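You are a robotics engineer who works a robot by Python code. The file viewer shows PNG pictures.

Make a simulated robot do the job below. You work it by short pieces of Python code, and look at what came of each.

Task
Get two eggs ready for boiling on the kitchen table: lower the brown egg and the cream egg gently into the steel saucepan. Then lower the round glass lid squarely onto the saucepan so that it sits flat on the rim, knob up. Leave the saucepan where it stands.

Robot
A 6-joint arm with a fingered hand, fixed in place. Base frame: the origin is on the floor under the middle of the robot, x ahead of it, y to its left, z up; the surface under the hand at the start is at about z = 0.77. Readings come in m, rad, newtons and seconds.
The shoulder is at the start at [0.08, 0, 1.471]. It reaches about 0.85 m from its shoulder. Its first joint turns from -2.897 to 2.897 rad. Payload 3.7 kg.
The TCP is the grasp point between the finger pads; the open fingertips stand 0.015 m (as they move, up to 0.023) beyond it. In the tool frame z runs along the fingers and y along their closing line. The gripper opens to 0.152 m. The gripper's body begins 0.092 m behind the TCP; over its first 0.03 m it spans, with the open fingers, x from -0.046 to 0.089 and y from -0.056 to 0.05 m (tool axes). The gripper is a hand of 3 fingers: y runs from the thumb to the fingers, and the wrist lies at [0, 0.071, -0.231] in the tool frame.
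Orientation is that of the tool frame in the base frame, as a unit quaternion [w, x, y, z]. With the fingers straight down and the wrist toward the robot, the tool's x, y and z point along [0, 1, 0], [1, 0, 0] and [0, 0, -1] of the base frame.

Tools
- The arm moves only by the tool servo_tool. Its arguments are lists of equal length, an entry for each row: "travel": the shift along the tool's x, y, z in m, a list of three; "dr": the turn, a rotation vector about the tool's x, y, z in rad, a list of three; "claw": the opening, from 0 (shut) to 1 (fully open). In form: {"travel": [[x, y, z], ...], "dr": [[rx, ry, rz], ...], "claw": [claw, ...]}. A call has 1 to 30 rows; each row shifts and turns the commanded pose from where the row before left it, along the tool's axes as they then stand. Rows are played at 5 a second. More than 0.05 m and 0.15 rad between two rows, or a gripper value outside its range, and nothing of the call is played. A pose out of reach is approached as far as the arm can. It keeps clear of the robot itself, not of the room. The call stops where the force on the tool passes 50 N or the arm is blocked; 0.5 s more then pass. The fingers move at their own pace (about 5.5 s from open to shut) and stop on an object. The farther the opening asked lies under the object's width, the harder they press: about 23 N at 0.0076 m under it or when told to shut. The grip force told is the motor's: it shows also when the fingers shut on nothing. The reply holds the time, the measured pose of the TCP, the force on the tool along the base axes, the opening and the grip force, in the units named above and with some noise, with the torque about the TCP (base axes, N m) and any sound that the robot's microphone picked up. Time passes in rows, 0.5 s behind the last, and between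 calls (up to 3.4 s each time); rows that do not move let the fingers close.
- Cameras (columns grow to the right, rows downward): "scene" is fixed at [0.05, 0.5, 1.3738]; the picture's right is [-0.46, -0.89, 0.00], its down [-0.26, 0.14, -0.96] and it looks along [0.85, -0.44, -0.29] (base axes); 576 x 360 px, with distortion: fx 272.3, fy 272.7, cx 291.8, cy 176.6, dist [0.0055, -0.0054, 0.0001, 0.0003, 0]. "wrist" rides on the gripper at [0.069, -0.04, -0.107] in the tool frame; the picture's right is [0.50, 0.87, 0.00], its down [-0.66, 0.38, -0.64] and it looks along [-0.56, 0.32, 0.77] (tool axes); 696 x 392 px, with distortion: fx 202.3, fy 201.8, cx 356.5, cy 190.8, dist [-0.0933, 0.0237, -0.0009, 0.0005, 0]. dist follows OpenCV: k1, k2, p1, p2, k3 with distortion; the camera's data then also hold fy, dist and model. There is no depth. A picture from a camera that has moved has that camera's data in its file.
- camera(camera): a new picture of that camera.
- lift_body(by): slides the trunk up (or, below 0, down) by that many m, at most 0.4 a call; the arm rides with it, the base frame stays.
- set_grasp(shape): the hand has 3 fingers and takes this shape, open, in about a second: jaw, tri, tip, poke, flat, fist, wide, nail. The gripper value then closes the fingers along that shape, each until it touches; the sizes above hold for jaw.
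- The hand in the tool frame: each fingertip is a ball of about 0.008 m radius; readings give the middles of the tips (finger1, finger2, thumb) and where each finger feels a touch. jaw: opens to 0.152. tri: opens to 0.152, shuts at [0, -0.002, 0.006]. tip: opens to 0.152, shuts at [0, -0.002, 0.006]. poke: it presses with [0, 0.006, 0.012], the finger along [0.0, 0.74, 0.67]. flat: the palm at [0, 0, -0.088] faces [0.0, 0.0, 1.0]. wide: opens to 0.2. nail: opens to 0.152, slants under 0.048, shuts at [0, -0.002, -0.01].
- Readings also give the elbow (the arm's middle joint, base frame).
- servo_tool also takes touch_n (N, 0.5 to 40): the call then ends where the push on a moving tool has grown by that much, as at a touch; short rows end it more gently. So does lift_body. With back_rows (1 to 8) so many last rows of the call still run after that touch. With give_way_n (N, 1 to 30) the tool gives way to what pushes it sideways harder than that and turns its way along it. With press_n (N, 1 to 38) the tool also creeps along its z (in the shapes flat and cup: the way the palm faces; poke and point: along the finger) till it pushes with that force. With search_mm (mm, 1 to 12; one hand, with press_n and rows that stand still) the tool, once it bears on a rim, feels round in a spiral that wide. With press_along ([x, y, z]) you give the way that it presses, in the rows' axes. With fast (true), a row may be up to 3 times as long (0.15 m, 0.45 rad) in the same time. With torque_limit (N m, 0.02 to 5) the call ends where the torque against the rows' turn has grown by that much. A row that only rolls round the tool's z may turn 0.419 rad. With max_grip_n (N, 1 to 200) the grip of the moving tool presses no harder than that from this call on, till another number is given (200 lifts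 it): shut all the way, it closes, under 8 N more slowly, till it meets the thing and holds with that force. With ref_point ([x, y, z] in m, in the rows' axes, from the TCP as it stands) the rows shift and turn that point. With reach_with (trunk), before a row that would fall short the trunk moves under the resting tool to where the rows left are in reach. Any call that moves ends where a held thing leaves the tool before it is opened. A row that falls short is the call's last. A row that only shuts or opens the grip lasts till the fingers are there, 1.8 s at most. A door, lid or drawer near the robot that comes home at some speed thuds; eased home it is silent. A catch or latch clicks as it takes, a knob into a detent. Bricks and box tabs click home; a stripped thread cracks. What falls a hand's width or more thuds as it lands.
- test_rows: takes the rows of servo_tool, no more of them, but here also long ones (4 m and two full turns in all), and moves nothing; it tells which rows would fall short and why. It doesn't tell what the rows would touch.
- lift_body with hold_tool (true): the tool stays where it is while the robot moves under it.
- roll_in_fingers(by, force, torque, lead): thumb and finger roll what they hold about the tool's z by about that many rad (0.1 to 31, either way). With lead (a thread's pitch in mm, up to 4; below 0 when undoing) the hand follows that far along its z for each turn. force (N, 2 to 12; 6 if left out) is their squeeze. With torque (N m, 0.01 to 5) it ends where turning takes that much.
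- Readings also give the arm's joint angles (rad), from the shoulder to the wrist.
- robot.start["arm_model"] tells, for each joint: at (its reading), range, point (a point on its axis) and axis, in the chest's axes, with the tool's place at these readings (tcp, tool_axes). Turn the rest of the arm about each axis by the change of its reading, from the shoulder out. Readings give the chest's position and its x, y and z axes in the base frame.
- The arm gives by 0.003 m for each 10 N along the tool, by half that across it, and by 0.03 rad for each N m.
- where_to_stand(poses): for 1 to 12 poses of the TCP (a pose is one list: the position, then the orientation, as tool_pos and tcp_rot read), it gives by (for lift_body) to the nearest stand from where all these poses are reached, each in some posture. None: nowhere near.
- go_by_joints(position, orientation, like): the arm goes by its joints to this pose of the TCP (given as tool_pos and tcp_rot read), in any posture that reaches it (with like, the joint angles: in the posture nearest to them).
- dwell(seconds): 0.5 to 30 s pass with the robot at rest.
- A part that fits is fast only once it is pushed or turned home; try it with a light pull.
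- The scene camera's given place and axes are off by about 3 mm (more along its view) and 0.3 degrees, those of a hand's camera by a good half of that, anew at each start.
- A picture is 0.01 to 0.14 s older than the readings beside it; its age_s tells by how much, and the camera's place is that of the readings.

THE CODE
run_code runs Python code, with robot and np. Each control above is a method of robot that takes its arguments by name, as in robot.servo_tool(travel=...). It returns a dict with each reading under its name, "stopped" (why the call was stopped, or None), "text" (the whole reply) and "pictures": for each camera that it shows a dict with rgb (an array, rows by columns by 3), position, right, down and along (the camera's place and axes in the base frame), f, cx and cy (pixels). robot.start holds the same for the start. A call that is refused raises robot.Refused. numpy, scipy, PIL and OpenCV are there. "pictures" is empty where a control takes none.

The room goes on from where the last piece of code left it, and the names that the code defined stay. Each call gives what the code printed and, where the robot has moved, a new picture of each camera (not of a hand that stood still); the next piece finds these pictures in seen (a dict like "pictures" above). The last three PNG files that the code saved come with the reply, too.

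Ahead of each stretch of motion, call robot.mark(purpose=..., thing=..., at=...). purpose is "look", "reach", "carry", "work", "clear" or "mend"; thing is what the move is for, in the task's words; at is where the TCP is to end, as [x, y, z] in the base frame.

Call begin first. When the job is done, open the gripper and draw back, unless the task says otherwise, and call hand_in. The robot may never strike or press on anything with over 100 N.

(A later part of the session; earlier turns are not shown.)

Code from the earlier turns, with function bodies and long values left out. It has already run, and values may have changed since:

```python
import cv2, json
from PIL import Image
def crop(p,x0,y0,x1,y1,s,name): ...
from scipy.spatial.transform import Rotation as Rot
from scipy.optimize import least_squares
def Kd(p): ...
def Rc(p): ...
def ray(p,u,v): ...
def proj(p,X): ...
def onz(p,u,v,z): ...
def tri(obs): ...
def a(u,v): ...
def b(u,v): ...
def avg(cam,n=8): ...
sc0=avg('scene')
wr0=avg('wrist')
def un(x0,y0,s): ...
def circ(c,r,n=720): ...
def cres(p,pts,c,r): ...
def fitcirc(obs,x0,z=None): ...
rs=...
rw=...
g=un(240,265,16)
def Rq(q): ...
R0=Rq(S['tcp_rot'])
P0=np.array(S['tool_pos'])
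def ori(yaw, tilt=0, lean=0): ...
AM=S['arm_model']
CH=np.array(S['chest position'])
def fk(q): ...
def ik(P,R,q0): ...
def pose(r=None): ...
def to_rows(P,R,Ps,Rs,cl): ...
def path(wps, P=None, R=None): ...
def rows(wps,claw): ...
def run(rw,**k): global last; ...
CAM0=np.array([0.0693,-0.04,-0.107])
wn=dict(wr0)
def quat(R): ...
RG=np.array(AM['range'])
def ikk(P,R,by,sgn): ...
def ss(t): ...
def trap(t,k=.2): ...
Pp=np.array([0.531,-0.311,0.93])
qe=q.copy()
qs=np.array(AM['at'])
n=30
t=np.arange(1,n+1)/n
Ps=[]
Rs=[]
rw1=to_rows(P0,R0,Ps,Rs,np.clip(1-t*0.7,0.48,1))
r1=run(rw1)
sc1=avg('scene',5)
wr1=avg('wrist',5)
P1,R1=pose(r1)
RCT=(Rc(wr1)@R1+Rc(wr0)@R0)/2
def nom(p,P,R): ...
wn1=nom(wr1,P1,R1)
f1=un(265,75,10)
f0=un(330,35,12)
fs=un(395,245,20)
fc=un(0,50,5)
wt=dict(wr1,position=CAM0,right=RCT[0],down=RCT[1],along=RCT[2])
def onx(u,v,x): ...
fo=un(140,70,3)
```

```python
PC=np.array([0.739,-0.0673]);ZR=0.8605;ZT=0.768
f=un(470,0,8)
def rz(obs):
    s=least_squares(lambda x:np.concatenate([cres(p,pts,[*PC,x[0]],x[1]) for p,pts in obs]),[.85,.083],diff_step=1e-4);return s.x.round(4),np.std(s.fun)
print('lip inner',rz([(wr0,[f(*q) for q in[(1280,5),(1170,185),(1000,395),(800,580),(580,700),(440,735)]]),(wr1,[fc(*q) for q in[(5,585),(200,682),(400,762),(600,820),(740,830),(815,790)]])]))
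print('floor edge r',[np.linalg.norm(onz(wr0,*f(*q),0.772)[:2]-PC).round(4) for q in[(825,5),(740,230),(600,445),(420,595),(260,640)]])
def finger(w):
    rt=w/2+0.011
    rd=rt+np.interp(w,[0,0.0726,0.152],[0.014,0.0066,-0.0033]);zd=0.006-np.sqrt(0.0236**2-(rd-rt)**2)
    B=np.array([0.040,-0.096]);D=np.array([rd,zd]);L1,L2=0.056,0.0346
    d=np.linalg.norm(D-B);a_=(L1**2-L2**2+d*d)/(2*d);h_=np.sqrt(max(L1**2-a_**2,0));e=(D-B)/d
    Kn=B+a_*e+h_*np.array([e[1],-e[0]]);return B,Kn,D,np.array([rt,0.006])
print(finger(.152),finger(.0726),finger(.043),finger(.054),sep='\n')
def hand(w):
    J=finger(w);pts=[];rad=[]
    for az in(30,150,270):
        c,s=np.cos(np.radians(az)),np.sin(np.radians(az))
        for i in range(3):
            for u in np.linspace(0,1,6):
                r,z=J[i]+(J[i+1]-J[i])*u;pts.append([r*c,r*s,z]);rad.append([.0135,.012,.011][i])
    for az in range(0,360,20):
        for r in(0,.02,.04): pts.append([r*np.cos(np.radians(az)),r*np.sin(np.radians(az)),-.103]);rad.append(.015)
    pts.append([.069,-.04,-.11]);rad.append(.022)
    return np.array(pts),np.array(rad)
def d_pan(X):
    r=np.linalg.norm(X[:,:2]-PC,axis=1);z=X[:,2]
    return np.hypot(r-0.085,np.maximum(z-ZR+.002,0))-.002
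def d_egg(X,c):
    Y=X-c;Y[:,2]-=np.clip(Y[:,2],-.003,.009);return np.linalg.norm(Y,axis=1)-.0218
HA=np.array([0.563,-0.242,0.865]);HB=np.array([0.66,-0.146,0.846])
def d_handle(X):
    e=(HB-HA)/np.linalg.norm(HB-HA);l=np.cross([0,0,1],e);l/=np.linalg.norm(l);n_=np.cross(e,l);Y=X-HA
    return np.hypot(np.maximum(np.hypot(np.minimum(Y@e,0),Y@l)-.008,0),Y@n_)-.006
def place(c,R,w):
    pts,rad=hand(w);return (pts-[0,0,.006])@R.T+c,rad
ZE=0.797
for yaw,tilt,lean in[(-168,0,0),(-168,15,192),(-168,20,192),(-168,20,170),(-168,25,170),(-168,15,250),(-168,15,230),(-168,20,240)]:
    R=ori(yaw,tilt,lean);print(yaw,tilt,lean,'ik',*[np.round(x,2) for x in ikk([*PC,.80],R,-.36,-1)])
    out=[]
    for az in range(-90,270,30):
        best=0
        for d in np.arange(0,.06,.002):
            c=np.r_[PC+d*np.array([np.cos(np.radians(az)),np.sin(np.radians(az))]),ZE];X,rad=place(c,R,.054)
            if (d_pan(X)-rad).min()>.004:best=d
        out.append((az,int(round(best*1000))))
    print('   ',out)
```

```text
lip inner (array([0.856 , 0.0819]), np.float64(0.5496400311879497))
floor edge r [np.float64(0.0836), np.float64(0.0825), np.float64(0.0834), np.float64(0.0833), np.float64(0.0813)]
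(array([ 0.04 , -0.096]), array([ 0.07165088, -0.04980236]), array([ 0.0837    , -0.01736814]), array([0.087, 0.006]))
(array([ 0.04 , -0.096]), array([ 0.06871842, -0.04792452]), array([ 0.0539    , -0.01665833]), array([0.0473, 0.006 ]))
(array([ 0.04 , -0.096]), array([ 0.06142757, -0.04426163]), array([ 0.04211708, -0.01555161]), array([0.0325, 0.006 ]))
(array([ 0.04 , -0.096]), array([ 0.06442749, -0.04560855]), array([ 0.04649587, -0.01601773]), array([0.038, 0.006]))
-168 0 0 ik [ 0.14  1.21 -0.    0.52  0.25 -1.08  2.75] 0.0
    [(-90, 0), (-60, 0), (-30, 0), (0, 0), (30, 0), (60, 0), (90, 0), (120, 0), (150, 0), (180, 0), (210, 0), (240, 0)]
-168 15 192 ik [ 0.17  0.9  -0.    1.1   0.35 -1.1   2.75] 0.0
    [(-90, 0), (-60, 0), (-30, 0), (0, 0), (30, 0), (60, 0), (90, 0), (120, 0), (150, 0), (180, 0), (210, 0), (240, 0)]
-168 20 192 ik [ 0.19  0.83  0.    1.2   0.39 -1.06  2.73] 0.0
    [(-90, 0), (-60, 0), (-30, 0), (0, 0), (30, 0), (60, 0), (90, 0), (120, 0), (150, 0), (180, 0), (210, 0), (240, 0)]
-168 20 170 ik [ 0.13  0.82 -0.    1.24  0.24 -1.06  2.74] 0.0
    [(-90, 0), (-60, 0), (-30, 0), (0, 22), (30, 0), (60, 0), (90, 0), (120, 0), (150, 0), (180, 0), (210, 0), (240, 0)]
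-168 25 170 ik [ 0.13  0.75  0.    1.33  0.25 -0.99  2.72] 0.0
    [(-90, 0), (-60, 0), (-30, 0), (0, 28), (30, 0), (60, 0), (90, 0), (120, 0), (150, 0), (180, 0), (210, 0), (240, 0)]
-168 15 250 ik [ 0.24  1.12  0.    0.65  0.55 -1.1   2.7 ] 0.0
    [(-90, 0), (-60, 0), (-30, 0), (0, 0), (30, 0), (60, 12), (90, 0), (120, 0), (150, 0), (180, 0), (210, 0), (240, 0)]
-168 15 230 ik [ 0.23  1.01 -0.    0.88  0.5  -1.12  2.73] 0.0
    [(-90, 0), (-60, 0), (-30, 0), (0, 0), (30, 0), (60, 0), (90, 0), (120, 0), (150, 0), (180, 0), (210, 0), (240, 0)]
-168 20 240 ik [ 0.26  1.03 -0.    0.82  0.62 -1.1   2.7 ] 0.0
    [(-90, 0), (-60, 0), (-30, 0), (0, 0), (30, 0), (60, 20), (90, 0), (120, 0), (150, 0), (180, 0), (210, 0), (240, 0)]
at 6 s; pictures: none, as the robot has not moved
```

```python
from functools import lru_cache
@lru_cache(None)
def hand(w):
    J=finger(w);pts=[];rad=[]
    for az in(30,150,270):
        c,s=np.cos(np.radians(az)),np.sin(np.radians(az))
        for i in range(3):
            for u in np.linspace(0,1,6):
                r,z=J[i]+(J[i+1]-J[i])*u;pts.append([r*c,r*s,z]);rad.append([.011,.010,.010][i])
    for az in range(0,360,20):
        for r in(0.015,.037): pts.append([r*np.cos(np.radians(az)),r*np.sin(np.radians(az)),-.104]);rad.append(.015)
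    pts.append([.069,-.04,-.112]);rad.append(.022)
    return np.array(pts),np.array(rad)
def d_pan(X):
    r=np.linalg.norm(X[...,:2]-PC,axis=-1);z=X[...,2]
    d1=np.hypot(r-0.0835,np.maximum(z-.855,0))-.0015
    d2=np.hypot(r-0.087,z-.857)-.004
    return np.minimum(d1,d2)
G=np.array([[x,y] for x in np.arange(-.048,.0481,.003) for y in np.arange(-.048,.0481,.003)])
for rel in(0,20,40,60):
  for tilt in(0,10,15,20,25,30,35,40):
    R=ori(180,tilt,180+rel);X,rad=place(np.r_[PC,ZE],R,.051)
    D=(d_pan(X[None]+np.c_[G,np.zeros(len(G))][:,None])-rad);cl=D.min(1);i=cl.argmax()
    ok=cl>.004;far=G[ok][np.argmax(np.linalg.norm(G[ok],axis=1))] if ok.any() else None
    print(rel,tilt,'best',G[i].round(3),cl[i].round(4),D[i].argmin(),'far',None if far is None else far.round(3),'floor',(X[:,2]-rad).min().round(3))
```

```text
0 0 best [0. 0.] 0.0074 23 far [-0.006  0.   ] floor 0.787
0 10 best [0.009 0.   ] 0.0076 23 far [0.012 0.003] floor 0.784
0 15 best [0.015 0.   ] 0.0087 23 far [0.018 0.006] floor 0.782
0 20 best [0.021 0.   ] 0.0099 23 far [0.027 0.006] floor 0.781
0 25 best [0.027 0.   ] 0.0107 44 far [0.033 0.009] floor 0.779
0 30 best [0.03 0.  ] 0.0104 53 far [0.036 0.006] floor 0.778
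0 35 best [0.033 0.   ] 0.0091 53 far [0.036 0.006] floor 0.777
0 40 best [0.039 0.   ] 0.005 53 far [0.039 0.009] floor 0.775
20 0 best [0. 0.] 0.0074 23 far [-0.006  0.   ] floor 0.787
20 10 best [0.009 0.003] 0.0077 23 far [0.012 0.006] floor 0.782
20 15 best [0.015 0.003] 0.0079 41 far [0.018 0.009] floor 0.78
20 20 best [0.021 0.006] 0.0088 41 far [0.024 0.012] floor 0.777
20 25 best [0.024 0.006] 0.0105 23 far [0.03  0.015] floor 0.775
20 30 best [0.027 0.006] 0.0109 5 far [0.033 0.015] floor 0.773
20 35 best [0.033 0.006] 0.0082 53 far [0.036 0.015] floor 0.771
20 40 best [0.036 0.012] 0.006 61 far [0.036 0.015] floor 0.769
40 0 best [0. 0.] 0.0074 23 far [-0.006  0.   ] floor 0.787
40 10 best [0.006 0.006] 0.0067 23 far [0.009 0.009] floor 0.781
40 15 best [0.012 0.009] 0.0072 41 far [0.015 0.012] floor 0.778
40 20 best [0.015 0.009] 0.009 41 far [0.018 0.015] floor 0.775
40 25 best [0.018 0.012] 0.0099 23 far [0.024 0.021] floor 0.773
40 30 best [0.024 0.012] 0.01 41 far [0.03  0.024] floor 0.77
40 35 best [0.033 0.012] 0.0055 43 far [0.033 0.018] floor 0.767
40 40 best [0.039 0.012] 0.0008 57 far None floor 0.765
60 0 best [0. 0.] 0.0074 23 far [-0.006  0.   ] floor 0.787
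60 10 best [0.003 0.006] 0.0061 5 far [0.006 0.012] floor 0.781
60 15 best [0.006 0.012] 0.0071 23 far [0.009 0.015] floor 0.778
60 20 best [0.009 0.015] 0.0081 41 far [0.012 0.021] floor 0.775
60 25 best [0.012 0.012] 0.0071 41 far [0.015 0.024] floor 0.772
60 30 best [0.015 0.012] 0.0039 1 far None floor 0.769
60 35 best [0.024 0.018] -0.0002 90 far None floor 0.766
60 40 best [0.027 0.021] -0.0027 55 far None floor 0.764
at 6 s; pictures: none, as the robot has not moved
```

```python
from scipy.optimize import minimize
BY=-0.38;SH=np.array([0.08,0,1.4703+BY]);WR=np.array([0,.071,-.231])
def wdist(c,R): return np.linalg.norm(c+R@(WR-[0,0,.006])-SH)
def dec(v): return np.r_[PC+v[3:5]/100,ZE],ori(v[0]*10,v[1]*10,v[2]*10)
def cons(x):
    cb,Rb=dec(x[:5]);cc,Rc_=dec(x[5:10]);m=x[10]/1000
    Xb,rad=place(cb,Rb,.051);Xc,_=place(cc,Rc_,.051)
    return 1000*np.r_[d_pan(Xb)-rad-m,d_pan(Xc)-rad-m,d_egg(Xc,cb-[0,0,.003])-rad-m,np.linalg.norm(cb-cc)-.0435-m,.597-wdist(cb,Rb),.597-wdist(cc,Rc_),Xb[:,2]-rad-.776,Xc[:,2]-rad-.776]
rng=np.random.default_rng(0);res=[]
for k in range(60):
    x0=[]
    for j in range(2):
        l=rng.uniform(100,260);x0+=[rng.uniform(12,24),rng.uniform(.5,3),l/10,-2.5*np.cos(np.radians(l)),-2.5*np.sin(np.radians(l))]
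    s=minimize(lambda x:-x[10],x0+[0],constraints=dict(type='ineq',fun=cons),method='SLSQP',options=dict(maxiter=150))
    if cons(s.x).min()>-.2: res.append(s.x)
res.sort(key=lambda x:-x[10])
np.set_printoptions(suppress=True,linewidth=200)
prev=None
for x in res:
    if prev is None or abs(prev-x[10])>.05: print((x[:10]*10).round(0),x[10].round(1))
    prev=x[10]
```

```text
[238.  27. 129.  16. -23. 231.  18. 131. -59. -63.] 11.3
[227.  33. 228.  20.  23. 186. -24. 265.  -5. -24.] 10.4
[185.  24.  83.  -8. -25. 232.  27. 220.  23.  19.] 9.8
[184.  18. 261.   2.  17. 213.  36.  93.  -1. -34.] 8.2
[215.  37.  95.   3. -35. 160.  15. 263.   2.  17.] 7.9
[212.  36.  92.  -3. -35. 141.  15. 256.   2.  16.] 7.8
[120.  36. 119.  13. -32. 174.  16. 265.   1.  17.] 7.8
[120.  37. 119.  13. -33. 163.  15. 268.  -3.  16.] 7.7
[169.  16. 269.  -4.  16. 121.  37. 121.  18. -30.] 7.6
[242.  21. 214.  10.  22. 120.  26. 133.  29. -22.] 4.3
[-1668.    37.  -228.   -26.    42.   587.    -7.   478.  -107.    38.] -9.7
[171.  17. 235.  19. -12. 158.   4. 270.  -5.  31.] -9.9
[220.   8. 192.  -2.  24.  88.  14. 176. -11. -19.] -10.1
at 6 s; pictures: none, as the robot has not moved
```

```python
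CE=np.array([0.5608,-0.2305,ZE]);BE=np.array([0.534,-0.3155,ZE])
print('handle width',[np.linalg.norm(onz(wr0,*f0(*p_),.865)-onz(wr0,*f0(*q_),.865)).round(4) for p_,q_ in[((720,365),(765,555)),((900,305),(950,505))]],'tip',onz(wr0,*f0(610,495),.865),onz(wr1,*f1(368,870),.865))
def cons2(x,mis):
    m=x[10]/1000;Rp=ori(*(x[11:14]*10));_,Rc_=dec(x[5:10])
    out=[]
    for w in(.043,.07):
        X,rad=place(CE,Rp,w);out+=[d_handle(X)-rad-m,X[:,2]-rad-.775]
    ang=np.degrees(np.linalg.norm(Rp[2]-Rc_[2]))
    return np.r_[cons(x),1000*np.concatenate(out),1000*(.595-wdist(CE,Rp)),mis-ang,5-np.hypot(*x[3:5]),5-np.hypot(*x[8:10]),3.0-x[1]]
for mis in(2,8,14):
    res=[]
    for base in([22.7,3,22.8,2,2.3,18.6,2.4,8.5,-.5,-2.4],[18.5,2.4,8.3,-.8,-2.5,23.2,2.7,22,2.3,1.9],[21.5,3,9.5,.3,-3.5,18,1.5,26.3,.2,1.7]):
        for dy in(-6,-2,2,6,10):
            x0=np.r_[base,0,base[5]+dy,base[6],base[7]+dy]
            s=minimize(lambda x:-x[10],x0,constraints=dict(type='ineq',fun=cons2,args=(mis,)),method='SLSQP',options=dict(maxiter=150))
            if cons2(s.x,mis).min()>-.2: res.append(s.x)
    res.sort(key=lambda x:-x[10]);print('mis',mis)
    for x in res: print((x[:10]*10).round(0),(x[11:]*10).round(0),x[10].round(1))
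```

```text
handle width [np.float64(0.0241), np.float64(0.0253)] tip [ 0.55172106 -0.2507085   0.865     ] [ 0.55460493 -0.25289996  0.865     ]
mis 2
[223.  30. 230.  19.  23. 187.  23.  85.  -5. -25.] [141.  21.  37.] 10.1
[223.  30. 230.  19.  23. 187.  23.  85.  -5. -25.] [141.  21.  37.] 10.1
[188.  25.  83.  -8. -26. 232.  25. 219.  22.  18.] [261.  24. 251.] 9.7
[188.  25.  83.  -8. -26. 232.  25. 219.  22.  18.] [261.  24. 251.] 9.7
[188.  25.  83.  -8. -26. 232.  25. 219.  22.  18.] [261.  24. 251.] 9.7
[208.  30.  95.   6. -33. 164.  16. 264.   3.  18.] [124.  17. 218.] 7.4
[208.  30.  95.   6. -33. 164.  16. 264.   3.  18.] [151.  17. 252.] 7.4
[208.  30.  95.   6. -33. 164.  16. 264.   3.  18.] [193.  15. 287.] 7.4
[220.  30. 228.  20.  27. 174.  18.  88.  -2. -19.] [280.  16. 199.] 7.3
[223.  30. 230.  19.  28. 177.  18.  91.  -1. -19.] [280.  16. 199.] 7.3
[220.  30. 227.  20.  27. 174.  18.  88.  -2. -19.] [280.  16. 199.] 7.3
[207.  30.  94.   5. -33. 149.  15. 263.  -1.  17.] [258.  14. 379.] 7.3
[207.  30.  94.   5. -33. 149.  15. 263.  -1.  17.] [258.  14. 379.] 7.3
[197.  30.  84. -11. -32. 240.  18. 207.  12.  13.] [120.  17.  83.] 6.8
[185.  24.  83.  -8. -25. 229.  28. 221.  23.  19.] [212.  28. 209.] -12.6
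mis 8
[223.  30. 230.  20.  23. 187.  24.  85.  -4. -25.] [153.  17.  48.] 10.3
[223.  30. 230.  20.  23. 187.  24.  85.  -4. -25.] [156.  16.  55.] 10.3
[185.  24.  83.  -8. -25. 232.  27. 220.  23.  19.] [264.  19. 254.] 9.8
[185.  24.  83.  -8. -25. 232.  27. 220.  23.  19.] [256.  19. 244.] 9.8
[185.  24.  83.  -8. -25. 232.  27. 220.  23.  19.] [262.  19. 249.] 9.8
[224.  30. 231.  19.  25. 178.  21.  84.  -4. -22.] [279.  16. 205.] 9.0
[224.  30. 231.  19.  25. 178.  21.  84.  -4. -22.] [279.  16. 205.] 9.0
[224.  30. 231.  19.  25. 178.  21.  84.  -4. -22.] [279.  16. 205.] 9.0
[197.  29.  85.  -8. -30. 238.  21. 213.  15.  16.] [120.  16.  77.] 8.5
[208.  30.  95.   6. -33. 164.  16. 264.   3.  18.] [267.   9. 367.] 7.4
[208.  30.  95.   6. -33. 164.  16. 264.   3.  18.] [259.   9. 351.] 7.4
[208.  30.  95.   6. -33. 164.  16. 264.   3.  18.] [160.  15. 243.] 7.4
[208.  30.  95.   6. -33. 164.  16. 264.   3.  18.] [197.  17. 284.] 7.4
[208.  30.  95.   6. -33. 164.  16. 264.   3.  18.] [121.  15. 203.] 7.4
[185.  24.  83.  -8. -25. 232.  27. 220.  23.  19.] [213.  28. 210.] -12.6
mis 14
[223.  30. 230.  20.  23. 187.  24.  85.  -4. -25.] [270.  14. 199.] 10.3
[223.  30. 230.  20.  23. 187.  24.  85.  -4. -25.] [270.  13. 198.] 10.3
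[223.  30. 230.  20.  23. 187.  24.  85.  -4. -25.] [273.  13. 198.] 10.3
[223.  30. 230.  20.  23. 187.  24.  85.  -4. -25.] [163.  10.  54.] 10.3
[223.  30. 230.  20.  23. 187.  24.  85.  -4. -25.] [164.  11.  44.] 10.3
[185.  24.  83.  -8. -25. 232.  27. 220.  23.  19.] [262.  14. 268.] 9.8
[185.  24.  83.  -8. -25. 232.  27. 220.  23.  19.] [271.  13. 258.] 9.8
[185.  24.  83.  -8. -25. 232.  27. 220.  23.  19.] [255.  13. 246.] 9.8
[191.  26.  84.  -8. -28. 234.  25. 217.  21.  17.] [123.  15.  75.] 9.7
[208.  30.  95.   6. -33. 164.  16. 264.   3.  18.] [256.   3. 324.] 7.4
[208.  30.  95.   6. -33. 164.  16. 264.   3.  18.] [270.   3. 366.] 7.4
[208.  30.  95.   6. -33. 164.  16. 264.   3.  18.] [160.  15. 243.] 7.4
[208.  30.  95.   6. -33. 164.  16. 264.   3.  18.] [197.  17. 284.] 7.4
[208.  30.  95.   6. -33. 164.  16. 264.   3.  18.] [121.  15. 203.] 7.4
[185.  24.  83.  -8. -25. 232.  27. 220.  23.  19.] [213.  28. 210.] -12.6
at 6 s; pictures: none, as the robot has not moved
```

```python
def chk(nm,c,o,by=BY):
    R=ori(*o);P=np.array(c)-R@[0,0,.006];q,e=ikk(P,R,by,-1)
    print('%-14s'%nm,q.round(2),round(e,4),'' if np.all((q>=RG[:,0]-1e-3)&(q<=RG[:,1]+1e-3)) else 'LIMIT')
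up=np.array([0,0,.12])
for by in(-.33,-.37):
  print(by)
  chk('now',P1,(192,0,0),by)
  for nm,c,o in[('B brown pick',BE,(261,25,156)),('B brown pick2',BE,(245,25,140)),('B brown place',np.r_[PC+[-.008,-.026],ZE],(188,25,83)),('B brown pl2',np.r_[PC+[-.003,-.027],ZE],(198,25,93)),('B cream pick',CE,(261,22,251)),('B cream place',np.r_[PC+[.022,.018],ZE],(232,25,219)),
     ('A brown pick',BE,(192,30,199)),('A brown place',np.r_[PC+[.019,.024],ZE],(223,30,230)),('A cream pick',CE,(279,16,205)),('A cream place',np.r_[PC+[-.004,-.023],ZE],(182,22,85))]:
    chk(nm,c,o,by);chk('   up',c+up,o,by)
```

```text
-0.33
now            [ 0.71  1.01 -0.    1.43  0.57 -1.91  2.57] 0.0 
B brown pick   [ 0.78  0.72  0.    1.42  0.81 -2.05  1.22] 0.0 LIMIT
   up          [ 0.78  0.93  0.    1.5   0.95 -2.23  1.49] 0.0 LIMIT
B brown pick2  [ 0.74  0.66  0.    1.55  0.73 -1.91  1.48] 0.0 
   up          [ 0.74  0.88  0.    1.63  0.83 -2.13  1.71] 0.0 LIMIT
B brown place  [ 0.    1.21  0.    0.38 -0.31 -0.94  2.94] 0.0 
   up          [ 0.    1.28  0.    0.67 -0.26 -1.29  2.83] 0.0 
B brown pl2    [ 0.03  1.1  -0.    0.62 -0.15 -1.03  2.68] 0.0 
   up          [ 0.03  1.22 -0.    0.8  -0.13 -1.33  2.63] 0.0 
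B cream pick   [ 0.71  1.1   0.    0.49  1.03 -2.02  1.27] 0.0 LIMIT
   up          [ 0.71  1.17  0.    0.79  1.23 -2.18  1.66] 0.0 LIMIT
B cream place  [ 0.28  1.21  0.    0.24  1.14 -1.11  1.54] 0.0016 
   up          [ 0.28  1.19  0.    0.72  0.99 -1.35  1.98] 0.0 
A brown pick   [ 0.91  0.58 -0.    1.49  1.06 -1.41  2.25] 0.0 
   up          [ 0.91  0.76  0.    1.65  1.04 -1.58  2.54] 0.0 
A brown place  [ 0.3   1.18 -0.    0.24  1.25 -1.07  1.65] 0.0012 
   up          [ 0.31  1.14 -0.    0.77  1.06 -1.28  2.14] 0.0 
A cream pick   [ 0.65  0.89 -0.    1.06  0.9  -2.21  1.13] 0.0 LIMIT
   up          [ 0.65  1.07  0.    1.17  1.1  -2.36  1.44] 0.0 LIMIT
A cream place  [ 0.01  1.18  0.    0.43 -0.33 -0.94  3.06] 0.0 LIMIT
   up          [ 0.01  1.27 -0.    0.68 -0.28 -1.27  2.95] 0.0 
-0.37
now            [ 0.71  1.1   0.    1.41  0.58 -1.97  2.61] 0.0 
B brown pick   [ 0.78  0.78  0.    1.47  0.85 -2.12  1.31] 0.0 LIMIT
   up          [ 0.78  1.01 -0.    1.5   1.01 -2.28  1.57] 0.0 LIMIT
B brown pick2  [ 0.74  0.72  0.    1.59  0.76 -1.99  1.56] 0.0 
   up          [ 0.74  0.97 -0.    1.62  0.87 -2.18  1.78] 0.0 LIMIT
B brown place  [ 0.    1.19 -0.    0.57 -0.28 -1.11  2.89] 0.0 
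   up          [ 0.    1.36 -0.    0.65 -0.25 -1.35  2.82] 0.0 
B brown pl2    [ 0.03  1.12 -0.    0.73 -0.14 -1.16  2.66] 0.0 
   up          [ 0.03  1.3  -0.    0.78 -0.13 -1.39  2.63] 0.0 
B cream pick   [ 0.71  1.1  -0.    0.66  1.11 -2.1   1.43] 0.0 LIMIT
   up          [ 0.71  1.24  0.    0.8   1.28 -2.21  1.74] 0.0 LIMIT
B cream place  [ 0.28  1.14 -0.    0.55  1.05 -1.22  1.77] 0.0 
   up          [ 0.28  1.25  0.    0.74  0.98 -1.39  2.05] 0.0 
A brown pick   [ 0.91  0.63  0.    1.56  1.05 -1.47  2.35] 0.0 
   up          [ 0.91  0.84 -0.    1.66  1.04 -1.62  2.62] 0.0 
A brown place  [ 0.31  1.09 -0.    0.58  1.14 -1.17  1.91] 0.0 
   up          [ 0.31  1.2   0.    0.8   1.04 -1.32  2.22] 0.0 
A cream pick   [ 0.65  0.94 -0.    1.12  0.96 -2.28  1.24] 0.0 LIMIT
   up          [ 0.65  1.14 -0.    1.16  1.17 -2.39  1.53] 0.0 LIMIT
A cream place  [ 0.01  1.18  0.    0.59 -0.3  -1.09  3.01] 0.0 LIMIT
   up          [ 0.01  1.35 -0.    0.66 -0.28 -1.33  2.93] 0.0
at 6 s; pictures: none, as the robot has not moved
```

```python
AX=np.array(AM['axis']);PT=np.array(AM['point']);AT=np.array(AM['at']);TA=np.array(AM['tool_axes']).T
def rod(k,th):
    K=np.array([[0,-k[2],k[1]],[k[2],0,-k[0]],[-k[1],k[0],0]]);return np.eye(3)+np.sin(th)*K+(1-np.cos(th))*K@K
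u1=PT[3]-PT[1];u2=PT[5]-PT[3];LA,LB=np.linalg.norm(u1),np.linalg.norm(u2)
e1=np.arcsin(u1[2]/LA);e2=np.arcsin(u2[2]/LB);az0=np.arctan2(*(PT[5]-PT[1])[[1,0]])
def aik(P,R,by):
    W=P+R@WR-CH-[0,0,by]-PT[1];d=np.linalg.norm(W);dd=min(d,LA+LB-1e-6)
    q=AT.copy();q[0]+=-(np.arctan2(W[1],W[0])-az0)
    el=np.arcsin(W[2]/d);al=np.arccos((LA*LA+dd*dd-LB*LB)/(2*LA*dd));be=np.arccos((LB*LB+dd*dd-LA*LA)/(2*LB*dd))
    q[1]+=el-al-e1;q[3]+=al+be-(e2-e1)
    M=(rod(AX[0],q[0]-AT[0])@rod(AX[1],q[1]-AT[1]+q[3]-AT[3])).T@R@TA.T
    v=M@AX[6];q[5]=-np.arccos(np.clip(v@AX[4],-1,1))
    def ang(k,p,r):
        p=p-k*(k@p);r=r-k*(k@r);return np.arctan2(k@np.cross(p,r),p@r)
    R5=rod(AX[5],q[5]-AT[5]);d4=ang(AX[4],R5@AX[6],v);q[4]+=d4
    N=(rod(AX[4],d4)@R5).T@M;q[6]=(AT[6]+ang(AX[6],AX[5],N@AX[5])+1)%(2*np.pi)-1
    return q,d
print(aik(P1,R1,0),LA+LB)
def jl(c,R,by):
    q,d=aik(c-R[:,2]*.006,R,by);return np.array([1000*(.596-d),100*(q[5]+1.96),100*(2.95-q[6])])
def cons3(x,mis):
    cb,Rb=dec(x[:5]);cc,Rc_=dec(x[5:10]);m=x[10]/1000;by=x[17]/20
    Xb,rad=place(cb,Rb,.051);Xc,_=place(cc,Rc_,.051)
    Rp=ori(*(x[11:14]*10));Rq_=ori(*(x[14:17]*10))
    out=[d_pan(Xb)-rad-m,d_pan(Xc)-rad-m,d_egg(Xc,cb-[0,0,.003])-rad-m,[np.linalg.norm(cb-cc)-.0435-m]]
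    for w in(.043,.068):
        X,_=place(CE,Rp,w);out+=[d_handle(X)-rad-m-.002,X[:,2]-rad-.775]
    X,_=place(BE,Rq_,.066);out+=[d_handle(X)-rad-m-.005,X[:,2]-rad-.775]
    return np.r_[1000*np.concatenate(out),jl(cb,Rb,by),jl(cb+[0,0,.09],Rb,by),jl(cc,Rc_,by),jl(cc+[0,0,.09],Rc_,by),jl(CE,Rp,by),jl(CE+[0,0,.04],Rp,by),jl(BE,Rq_,by),jl(BE+[0,0,.04],Rq_,by),
       mis-np.degrees(np.linalg.norm(Rp[2]-Rc_[2])),3-np.degrees(np.linalg.norm(Rq_[2]-Rb[2])),5-np.hypot(*x[3:5]),5-np.hypot(*x[8:10]),3.0-x[1]]
for mis in(3,8,14):
    res=[]
    for base in([22.7,3,22.8,2,2.3,18.6,2.4,8.5,-.5,-2.4],[19.5,2.4,8.8,-.8,-2.5,23.2,2.7,22,2.3,1.9],[21.5,3,9.5,.3,-3.5,18,1.5,26.3,.2,1.7]):
        for dy in(-8,-5,-2,2,5,8):
          for db in(-2,3):
            x0=np.r_[base,0,base[5]+dy,base[6]-.1,base[7]+dy,base[0]+db,base[1]-.1,base[2]+db,-7]
            s=minimize(lambda x:-x[10],x0,constraints=dict(type='ineq',fun=cons3,args=(mis,)),method='SLSQP',options=dict(maxiter=60))
            if cons3(s.x,mis).min()>-.3: res.append(s.x)
    res.sort(key=lambda x:-x[10]);print('mis',mis);prev=99
    for x in res:
        if prev-x[10]>.05 and x[10]>3: print((x[:10]*10).round(0),(x[11:17]*10).round(0),(x[17]/20).round(3),x[10].round(1))
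        prev=x[10]
```

```text
(array([ 0.70767179,  0.71782525,  0.        ,  0.69475086,  0.63643891, -1.04488129,  1.99565992]), np.float64(0.5914961086977875)) 0.6071817785628612
mis 3
[225.  30. 236.  17.  28. 192.  19.  92.  -4. -20.] [157.  16.  54. 205.  28. 210.] -0.475 8.3
[207.  30.  96.  -5. -33. 227.  21. 196.  25.   7.] [246.  19. 219. 248.  30. 131.] -0.31 6.6
[220.  30. 231.  19.  29. 183.  18. 107.   5. -19.] [235.  16. 167. 200.  28. 205.] -0.364 6.3
[233.  30. 115.  18. -30. 185.  19. 255.  -2.  15.] [174.  16. 245. 246.  33. 126.] -0.325 5.6
[209.  22. 116.  15. -26. 188.  20. 267.  -7.  18.] [181.  17. 264. 199.  19. 107.] -0.41 5.1
[194.  17.  94.  -8. -19. 224.  23. 206.  23.  19.] [247.  20. 228. 169.  14.  69.] -0.301 5.0
[184.  18.  73. -17. -19. 204.  19. 233.  21.   9.] [176.  17. 213. 172.  15.  60.] -0.377 3.4
mis 8
[226.  30. 236.  17.  27. 191.  20.  89.  -4. -21.] [161.  12.  51. 211.  28. 216.] -0.461 9.0
[230.  22. 216.  16.  18. 181.  28.  87. -11. -27.] [153.  20.  53. 159.  20. 137.] -0.497 8.3
[210.  30.  99.  -2. -32. 233.  26. 198.  27.  10.] [246.  18. 215. 249.  30. 132.] -0.308 7.9
[219.  30. 229.  20.  27. 184.  21. 102.   4. -22.] [238.  15. 175. 164.  28. 169.] -0.354 7.7
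[230.  30. 117.  20. -28. 185.  22. 252.  -0.  17.] [182.  15. 244. 247.  32. 128.] -0.319 6.3
[195.  16.  94.  -6. -18. 228.  27. 209.  24.  22.] [246.  19. 222. 169.  13.  68.] -0.309 5.9
[215.  22. 122.  17. -24. 188.  20. 266.  -4.  20.] [197.  17. 283. 199.  19. 107.] -0.411 5.1
[184.  17.  75. -14. -18. 208.  22. 231.  23.  13.] [176.  16. 218. 171.  14.  61.] -0.379 4.7
[200.  29.  90. -13. -34. 215.  14. 188.  21.  -0.] [167.   6. 150. 246.  29. 130.] -0.314 3.9
[245.  30. 136.  15. -34. 183.  14. 234.  -1.   9.] [252.   7. 278. 253.  28. 138.] -0.262 3.0
mis 14
[224.  30. 234.  18.  25. 187.  22.  84.  -6. -23.] [164.   9.  41. 205.  28. 210.] -0.423 10.0
[216.  30. 227.  21.  23. 185.  25.  97.   1. -26.] [241.  15. 184. 203.  28. 208.] -0.338 9.4
[214.  30. 102.   2. -31. 238.  31. 199.  30.  13.] [246.  17. 210. 250.  31. 132.] -0.307 9.1
[229.  30. 231.  17.  27. 208.  34. 101.   7. -33.] [153.  20.  53. 207.  29. 208.] -0.497 8.3
[186.  20.  92.  -5. -20. 238.  31. 209.  21.  24.] [245.  17. 213. 198.  17. 110.] -0.313 7.8
[198.  16.  91.  -5. -17. 238.  30. 213.  20.  26.] [242.  17. 205. 170.  13.  63.] -0.335 6.7
[230.  30. 117.  20. -28. 185.  22. 252.  -0.  17.] [175.  15. 230. 247.  32. 128.] -0.319 6.3
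[184.  17.  76. -11. -17. 213.  25. 231.  25.  17.] [177.  16. 226. 186.  14.  81.] -0.387 6.0
[204.  29.  94.  -8. -34. 222.  18. 193.  23.   4.] [167.   4. 148. 247.  30. 131.] -0.311 5.5
[215.  22. 122.  17. -24. 188.  20. 266.  -4.  20.] [197.  17. 283. 199.  19. 107.] -0.411 5.1
[244.  30. 134.  14. -34. 182.  19. 238.  -1.  12.] [252.   5. 332. 253.  28. 138.] -0.26 3.6
[235.  30. 125.  28. -27. 185.   8. 254.  -6.   6.] [240.  -9. 375. 246.  29. 131.] -0.312 3.3
at 6 s; pictures: none, as the robot has not moved
```

```python
RB=ori(196,29,204)
def tcp(c,R): return np.array(c)-R[:,2]*.006
pre=tcp(BE,RB)-RB[:,2]*.05
robot.mark(purpose='reach',thing='brown egg',at=tcp(BE,RB).tolist())
last=robot.lift_body(by=-0.355,hold_tool=True);print(last['stopped'],last['text'])
BY=last['chest position'][2]-CH[2]
wp=[(9,pre,RB)]
_,_,Ps,Rs=path(wp)
def clear(Ps,Rs,w,eggs=()):
    for p_,r_ in zip(Ps,Rs):
        X,rad=place(p_+r_[:,2]*.006,r_,w);q,d=aik(p_,r_,BY)
        print(p_.round(3),'handle %.3f pan %.3f floor %.3f'%((d_handle(X)-rad).min(),(d_pan(X)-rad).min(),(X[:,2]-rad).min()),'eggs',[round(float((d_egg(X,e_-[0,0,.003])-rad).min()),3) for e_ in eggs],q[3:].round(2),round(d,3))
clear(Ps,Rs,.0726,[BE,CE])
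rw_=rows(wp,0.48);tt=robot.test_rows(**rw_)['text'];print(tt)
if last['stopped'] is None and tt.startswith('every'): r2=run(rw_)
```

```text
None clock: 12.0
tool_pos: [0.5315, -0.3105, 0.9308]
tcp_rot: [-0.001, 0.779, -0.627, -0.001]
wrist_force: [-0.2, 0.5, -0.3]
ft_torque: [0.01, 0.0, -0.01]
grip_width: 0.0726
grip_force: 0.1
shape: jaw
fingertips: [[0.0397, 0.0214, 0.0064], [-0.0387, 0.0224, 0.0064], [0.0002, -0.0453, 0.0063]]
joint angles: [0.707, 1.051, 0.0, 1.426, 0.585, -1.944, 2.588]
elbow: [0.3187, -0.2027, 0.9764]
trunk travel left (down, up): [-0.476, 0.364]
chest position: [0.0011, -0.0007, 1.116]
chest axes: [[1.0, 0.0, -0.0001], [0.0, 1.0, 0.0002], [0.0001, -0.0002, 1.0]]
[ 0.531 -0.311  0.928] handle 0.062 pan 0.194 floor 0.911 eggs [0.094, 0.108] [ 1.44  0.6  -1.93  2.59] 0.503
[ 0.529 -0.313  0.92 ] handle 0.058 pan 0.194 floor 0.902 eggs [0.087, 0.104] [ 1.47  0.65 -1.91  2.59] 0.497
[ 0.526 -0.315  0.909] handle 0.053 pan 0.195 floor 0.889 eggs [0.076, 0.096] [ 1.51  0.72 -1.86  2.58] 0.49
[ 0.522 -0.317  0.895] handle 0.049 pan 0.197 floor 0.873 eggs [0.064, 0.089] [ 1.55  0.8  -1.81  2.56] 0.484
[ 0.518 -0.32   0.881] handle 0.047 pan 0.199 floor 0.857 eggs [0.053, 0.082] [ 1.57  0.89 -1.75  2.52] 0.48
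[ 0.515 -0.322  0.868] handle 0.046 pan 0.202 floor 0.842 eggs [0.044, 0.077] [ 1.58  0.97 -1.69  2.47] 0.478
[ 0.512 -0.325  0.857] handle 0.047 pan 0.206 floor 0.829 eggs [0.038, 0.075] [ 1.57  1.04 -1.64  2.42] 0.479
[ 0.51  -0.326  0.849] handle 0.049 pan 0.208 floor 0.820 eggs [0.034, 0.073] [ 1.56  1.09 -1.61  2.39] 0.481
[ 0.509 -0.327  0.846] handle 0.050 pan 0.209 floor 0.817 eggs [0.031, 0.072] [ 1.55  1.11 -1.6   2.37] 0.482
every row is in reach
fingertips at the last pose, as now bent (base frame): [[0.504, -0.368, 0.828], [0.482, -0.294, 0.833], [0.55, -0.316, 0.862]]
stopped: None
clock: 14.3
tool_pos: [0.5091, -0.327, 0.8468]
tcp_rot: [-0.22, 0.772, -0.583, 0.123]
wrist_force: [-0.3, 0.5, 0.4]
ft_torque: [0.0, -0.02, 0.02]
grip_width: 0.0726
grip_force: 0.1
shape: jaw
fingertips: [[0.0397, 0.0214, 0.0064], [-0.0387, 0.0224, 0.0064], [0.0002, -0.0453, 0.0063]]
joint angles: [0.969, 0.691, 0.0, 1.562, 1.11, -1.595, 2.37]
elbow: [0.2181, -0.2034, 0.8753]
joints allow a turn about the tool's z of: [0.524, -0.698]
trunk travel left (down, up): [-0.476, 0.364]
chest position: [0.0009, -0.0007, 1.1162]
chest axes: [[1.0, 0.0, 0.0], [0.0, 1.0, 0.0001], [0.0, -0.0001, 1.0]]
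at 14 s; pictures: scene, wrist
```

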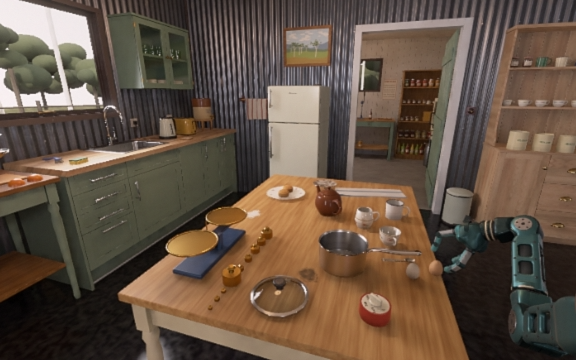

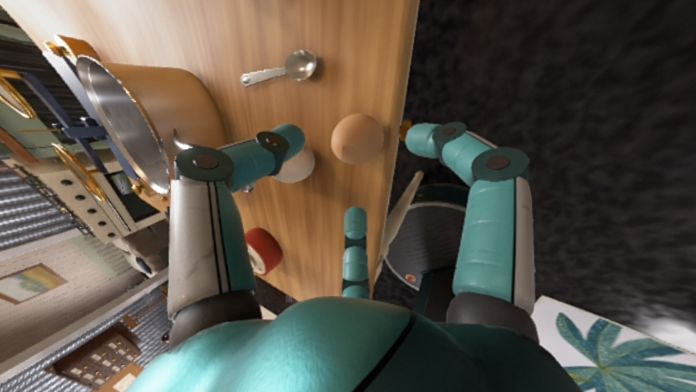

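```python
sc2=avg('scene',5);wr2=avg('wrist',6);P2,R2=pose(r2)
print('given cam in tool',R2.T@(wr2['position']-P2))
crop(wr2,320,100,400,180,14,'a.png')
crop(wr2,230,115,330,205,12,'b.png')
crop(sc2,395,205,505,295,12,'c.png')
```

```text
given cam in tool [ 0.06871277 -0.03912547 -0.10547646]
at 14 s; pictures: a.png, b.png, c.png
```

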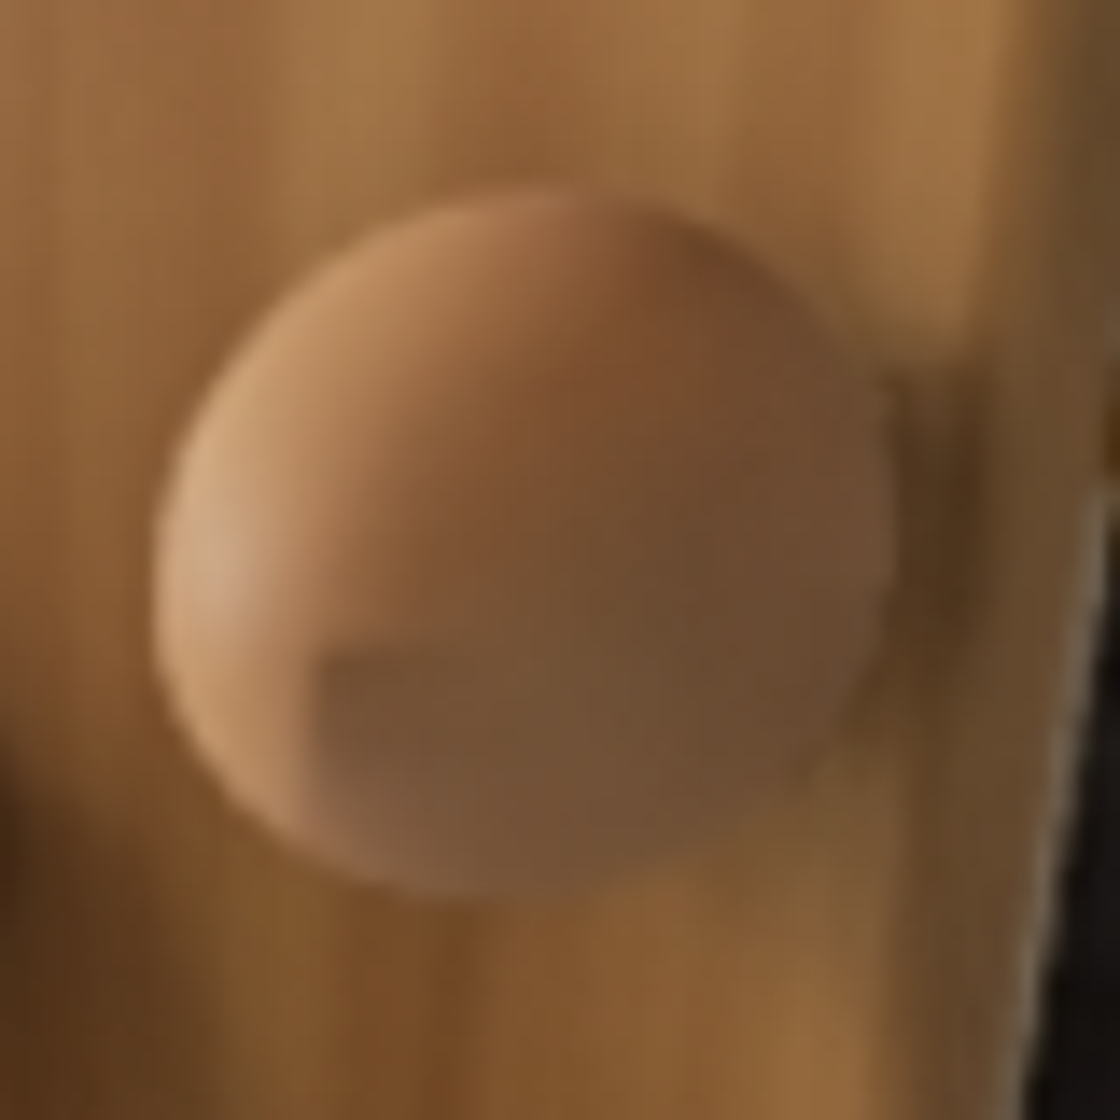

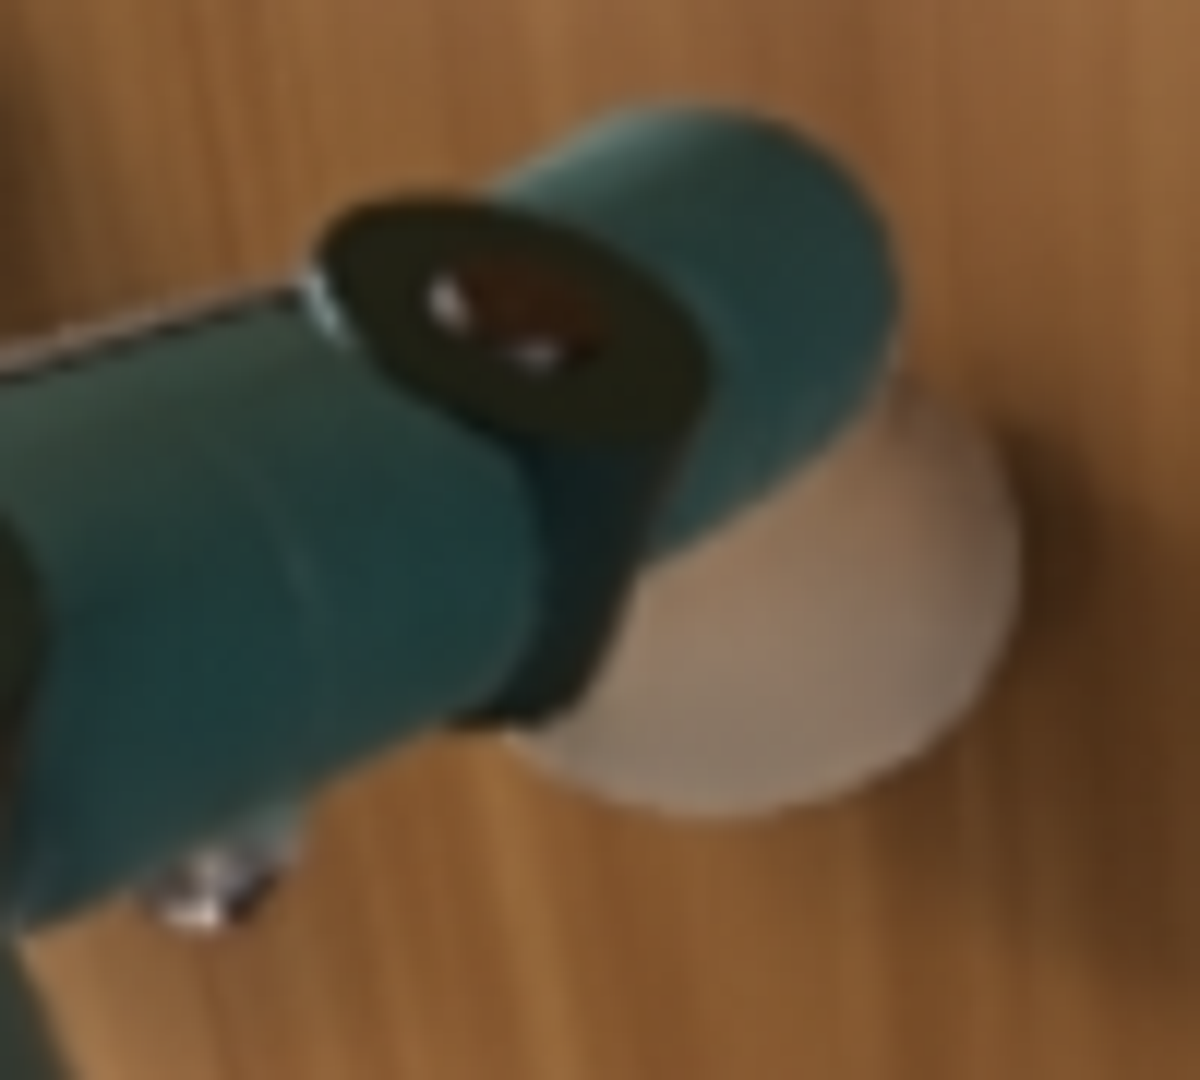

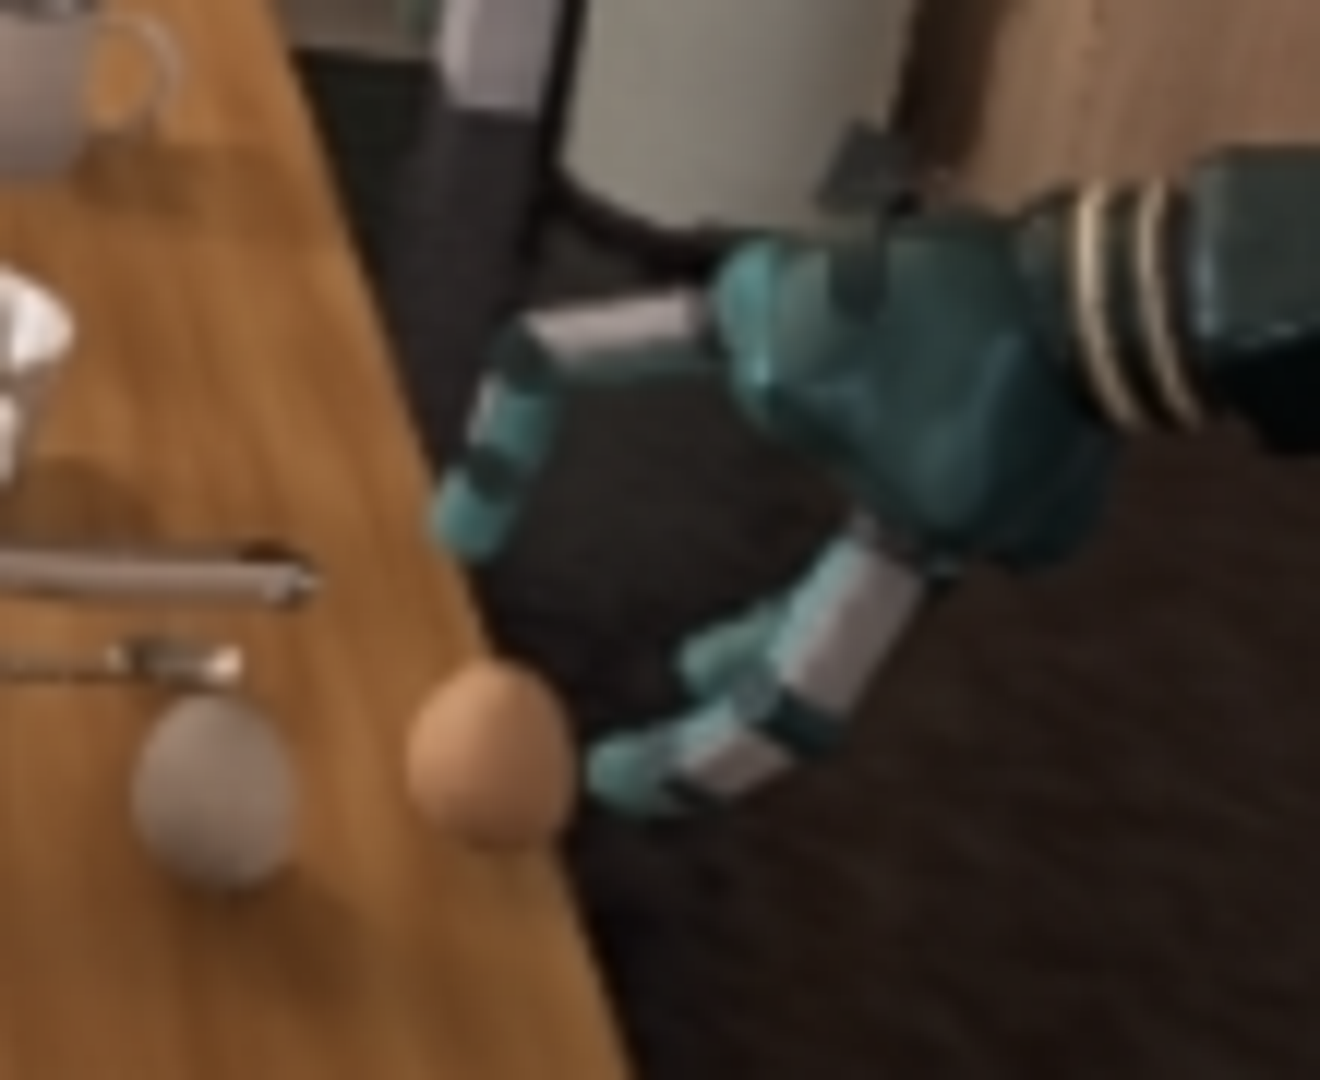

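```python
c_=robot.camera(camera='wrist');print(c_['text'],c_['pictures']['wrist']['position'],seen['wrist']['position'])
def egg_res(p,pts,c,a_,bl,bu,Re=np.eye(3)):
    out=[];s=np.linspace(-.04,.04,161)
    for u,v in pts:
        r=ray(p,u,v);o=np.array(p['position']);t0=(c-o)@r;X=(o+np.outer(t0+s,r)-c)@Re
        e=np.sqrt((X[:,0]**2+X[:,1]**2)/a_**2+(X[:,2]/np.where(X[:,2]>0,bu,bl))**2).min()
        out.append((e-1)*a_/t0*p['f'])
    return np.array(out)
def fitegg(obs,c0,shape=None):
    def f(x):
        sh=x[3:] if shape is None else shape
        return np.concatenate([egg_res(p,pts,x[:3],*sh) for p,pts in obs]+[[300*(x[4]-.024),300*(x[5]-.031),30*(x[3]-.0215)]])
    s=least_squares(f,np.r_[c0,.0215,.024,.031],x_scale=.01);return s.x.round(4),np.std(s.fun).round(2)
f2=un(320,100,14)
ob2=[f2(*q) for q in[(152,600),(175,455),(250,330),(380,228),(540,185),(680,215),(810,300),(880,410),(897,530),(860,700),(750,815),(620,885),(490,905),(350,880),(230,795),(170,700)]]
ob1=[f1(*q) for q in[(757,290),(785,185),(850,120),(935,93),(1030,115),(1100,200),(1127,295),(1095,400),(1030,470),(940,497),(850,470),(780,390)]]
ob0=[f0(*q) for q in[(125,710),(160,615),(255,572),(345,615),(378,710),(340,810),(255,853),(165,810)]]
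obs_=[fs(*q) for q in[(678,470),(720,360),(820,297),(920,355),(962,480),(925,585),(830,625),(720,575)]]
print(fitegg([(wr2,ob2),(wr1,ob1)],BE))
print(fitegg([(wr2,ob2),(wr1,ob1),(wr0,ob0)],BE))
print(fitegg([(wr2,ob2),(wr1,ob1),(wr0,ob0),(sc0,obs_)],BE))
wn2=nom(wr2,P2,R2)
print(fitegg([(wn2,ob2),(wn1,ob1),(wn,ob0),(sc0,obs_)],BE))
print(fitegg([(wr2,ob2),(sc0,obs_)],BE))
fsc=un(395,205,12)
for t_,s_ in zip(r2['fingertips'],[(715,665),(622,775),(470,522)]):
    t_=np.array(t_);t_[:2]*=1+.002/np.linalg.norm(t_[:2]);print(proj(sc2,P2+R2@t_)-fsc(*s_))
fsc1=un(395,160,9)
for t_,s_ in zip(r1['fingertips'],[(528,670),(433,745),(287,628)]):
    t_=np.array(t_);t_[:2]*=1+.002/np.linalg.norm(t_[:2]);print(proj(sc2,P1+R1@t_)-fsc1(*s_))
```

```text
taken [ 0.515  -0.4046  0.9532] [ 0.515  -0.4046  0.9532]
(array([ 0.5347, -0.3164,  0.791 ,  0.0217,  0.0243,  0.0322]), np.float64(0.2))
(array([ 0.5345, -0.3161,  0.79  ,  0.0217,  0.024 ,  0.033 ]), np.float64(0.47))
(array([ 0.5346, -0.3161,  0.7901,  0.0217,  0.0235,  0.033 ]), np.float64(0.51))
(array([ 0.5348, -0.3168,  0.7901,  0.0217,  0.0225,  0.0345]), np.float64(0.97))
(array([ 0.5348, -0.316 ,  0.7906,  0.0219,  0.0239,  0.0321]), np.float64(0.37))
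[[2.28982446 0.3265445 ]]
[[2.69174961 0.42916177]]
[[1.29668605 0.20779802]]
[[1.57752617 0.38171154]]
[[2.03755426 0.40336264]]
[[1.5412411  1.04918139]]
at 14 s; pictures: none, as the robot has not moved
```

```python
ESH=(.0217,.024,.0325)
th=np.linspace(-np.pi/2,np.pi/2,400);PROF=np.c_[ESH[0]*np.cos(th),np.where(th>0,ESH[2],ESH[1])*np.sin(th)]
def d_egg2(X,c):
    Y=np.atleast_2d(X)-c;rz_=np.c_[np.hypot(Y[:,0],Y[:,1]),Y[:,2]];return np.linalg.norm(rz_[:,None]-PROF[None],axis=2).min(1)
U=np.array([[np.cos(t_),np.sin(t_),0] for t_ in np.radians([30,150,270])])
def gcentre(E,R,z):
    s=least_squares(lambda x:d_egg2(np.r_[x[:2],z]+x[2]*U@R.T,E)-.008,np.r_[E[:2],.03],x_scale=.01);return np.r_[s.x[:2],z],2*(s.x[2]-.008)
EB=np.array([0.5346,-0.3161,0.7905])
gc,w_=gcentre(EB,RB,.792);print(gc,w_)
robot.mark(purpose='reach',thing='brown egg',at=tcp(gc,RB).tolist())
r3=run(rows([(7,tcp(gc,RB),RB)],0.385),max_grip_n=5,touch_n=4)
wr3=avg('wrist',4);P3,R3=pose(r3)
def overlay(p,sets,box,s,name):
    x0,y0,x1,y1=box
    im=np.array(Image.fromarray(np.asarray(p['rgb']).astype(np.uint8)).crop(box).resize(((x1-x0)*s,(y1-y0)*s),Image.BICUBIC))
    for Q in sets:
        for u,v in Q:
            if abs(u)<2000 and abs(v)<2000: cv2.circle(im,(int((u-x0+.5)*s),int((v-y0+.5)*s)),1,(0,255,0),-1)
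    Image.fromarray(im).save(name)
def egg_outline(p,c,Re=np.eye(3)):
    X=np.concatenate([circ([0,0,z],r,40) for r,z in PROF[::12]])@Re.T+c
    return cv2.convexHull(proj(p,X).astype(np.float32))[:,0]
overlay(wr3,[egg_outline(wr3,EB)],(270,100,440,250),7,'a.png')
print(R3.T@(wr3['position']-P3),P3-tcp(gc,RB))
```

```text
[ 0.53526215 -0.31606084  0.792     ] 0.04478650925242174
stopped: None
clock: 17.1
tool_pos: [0.5323, -0.3166, 0.796]
tcp_rot: [-0.218, 0.772, -0.584, 0.122]
wrist_force: [-0.3, 0.0, -0.4]
ft_torque: [0.02, 0.0, -0.02]
grip_width: 0.0592
grip_force: 0.0
shape: jaw
fingertips: [[0.0338, 0.0193, 0.0052], [-0.0336, 0.0189, 0.0059], [-0.0001, -0.0382, 0.0062]]
joint angles: [0.913, 0.639, 0.0, 1.456, 1.08, -1.484, 2.25]
elbow: [0.2227, -0.1827, 0.8626]
joints allow a turn about the tool's z of: [0.698, -0.873]
trunk travel left (down, up): [-0.476, 0.364]
chest position: [0.001, -0.0007, 1.1162]
chest axes: [[1.0, 0.0, -0.0001], [0.0, 1.0, 0.0002], [0.0001, -0.0002, 1.0]]
[ 0.06826737 -0.04195661 -0.1066301 ] [-0.00030477  0.00064398 -0.00124772]
at 17 s; pictures: scene, wrist, a.png
```

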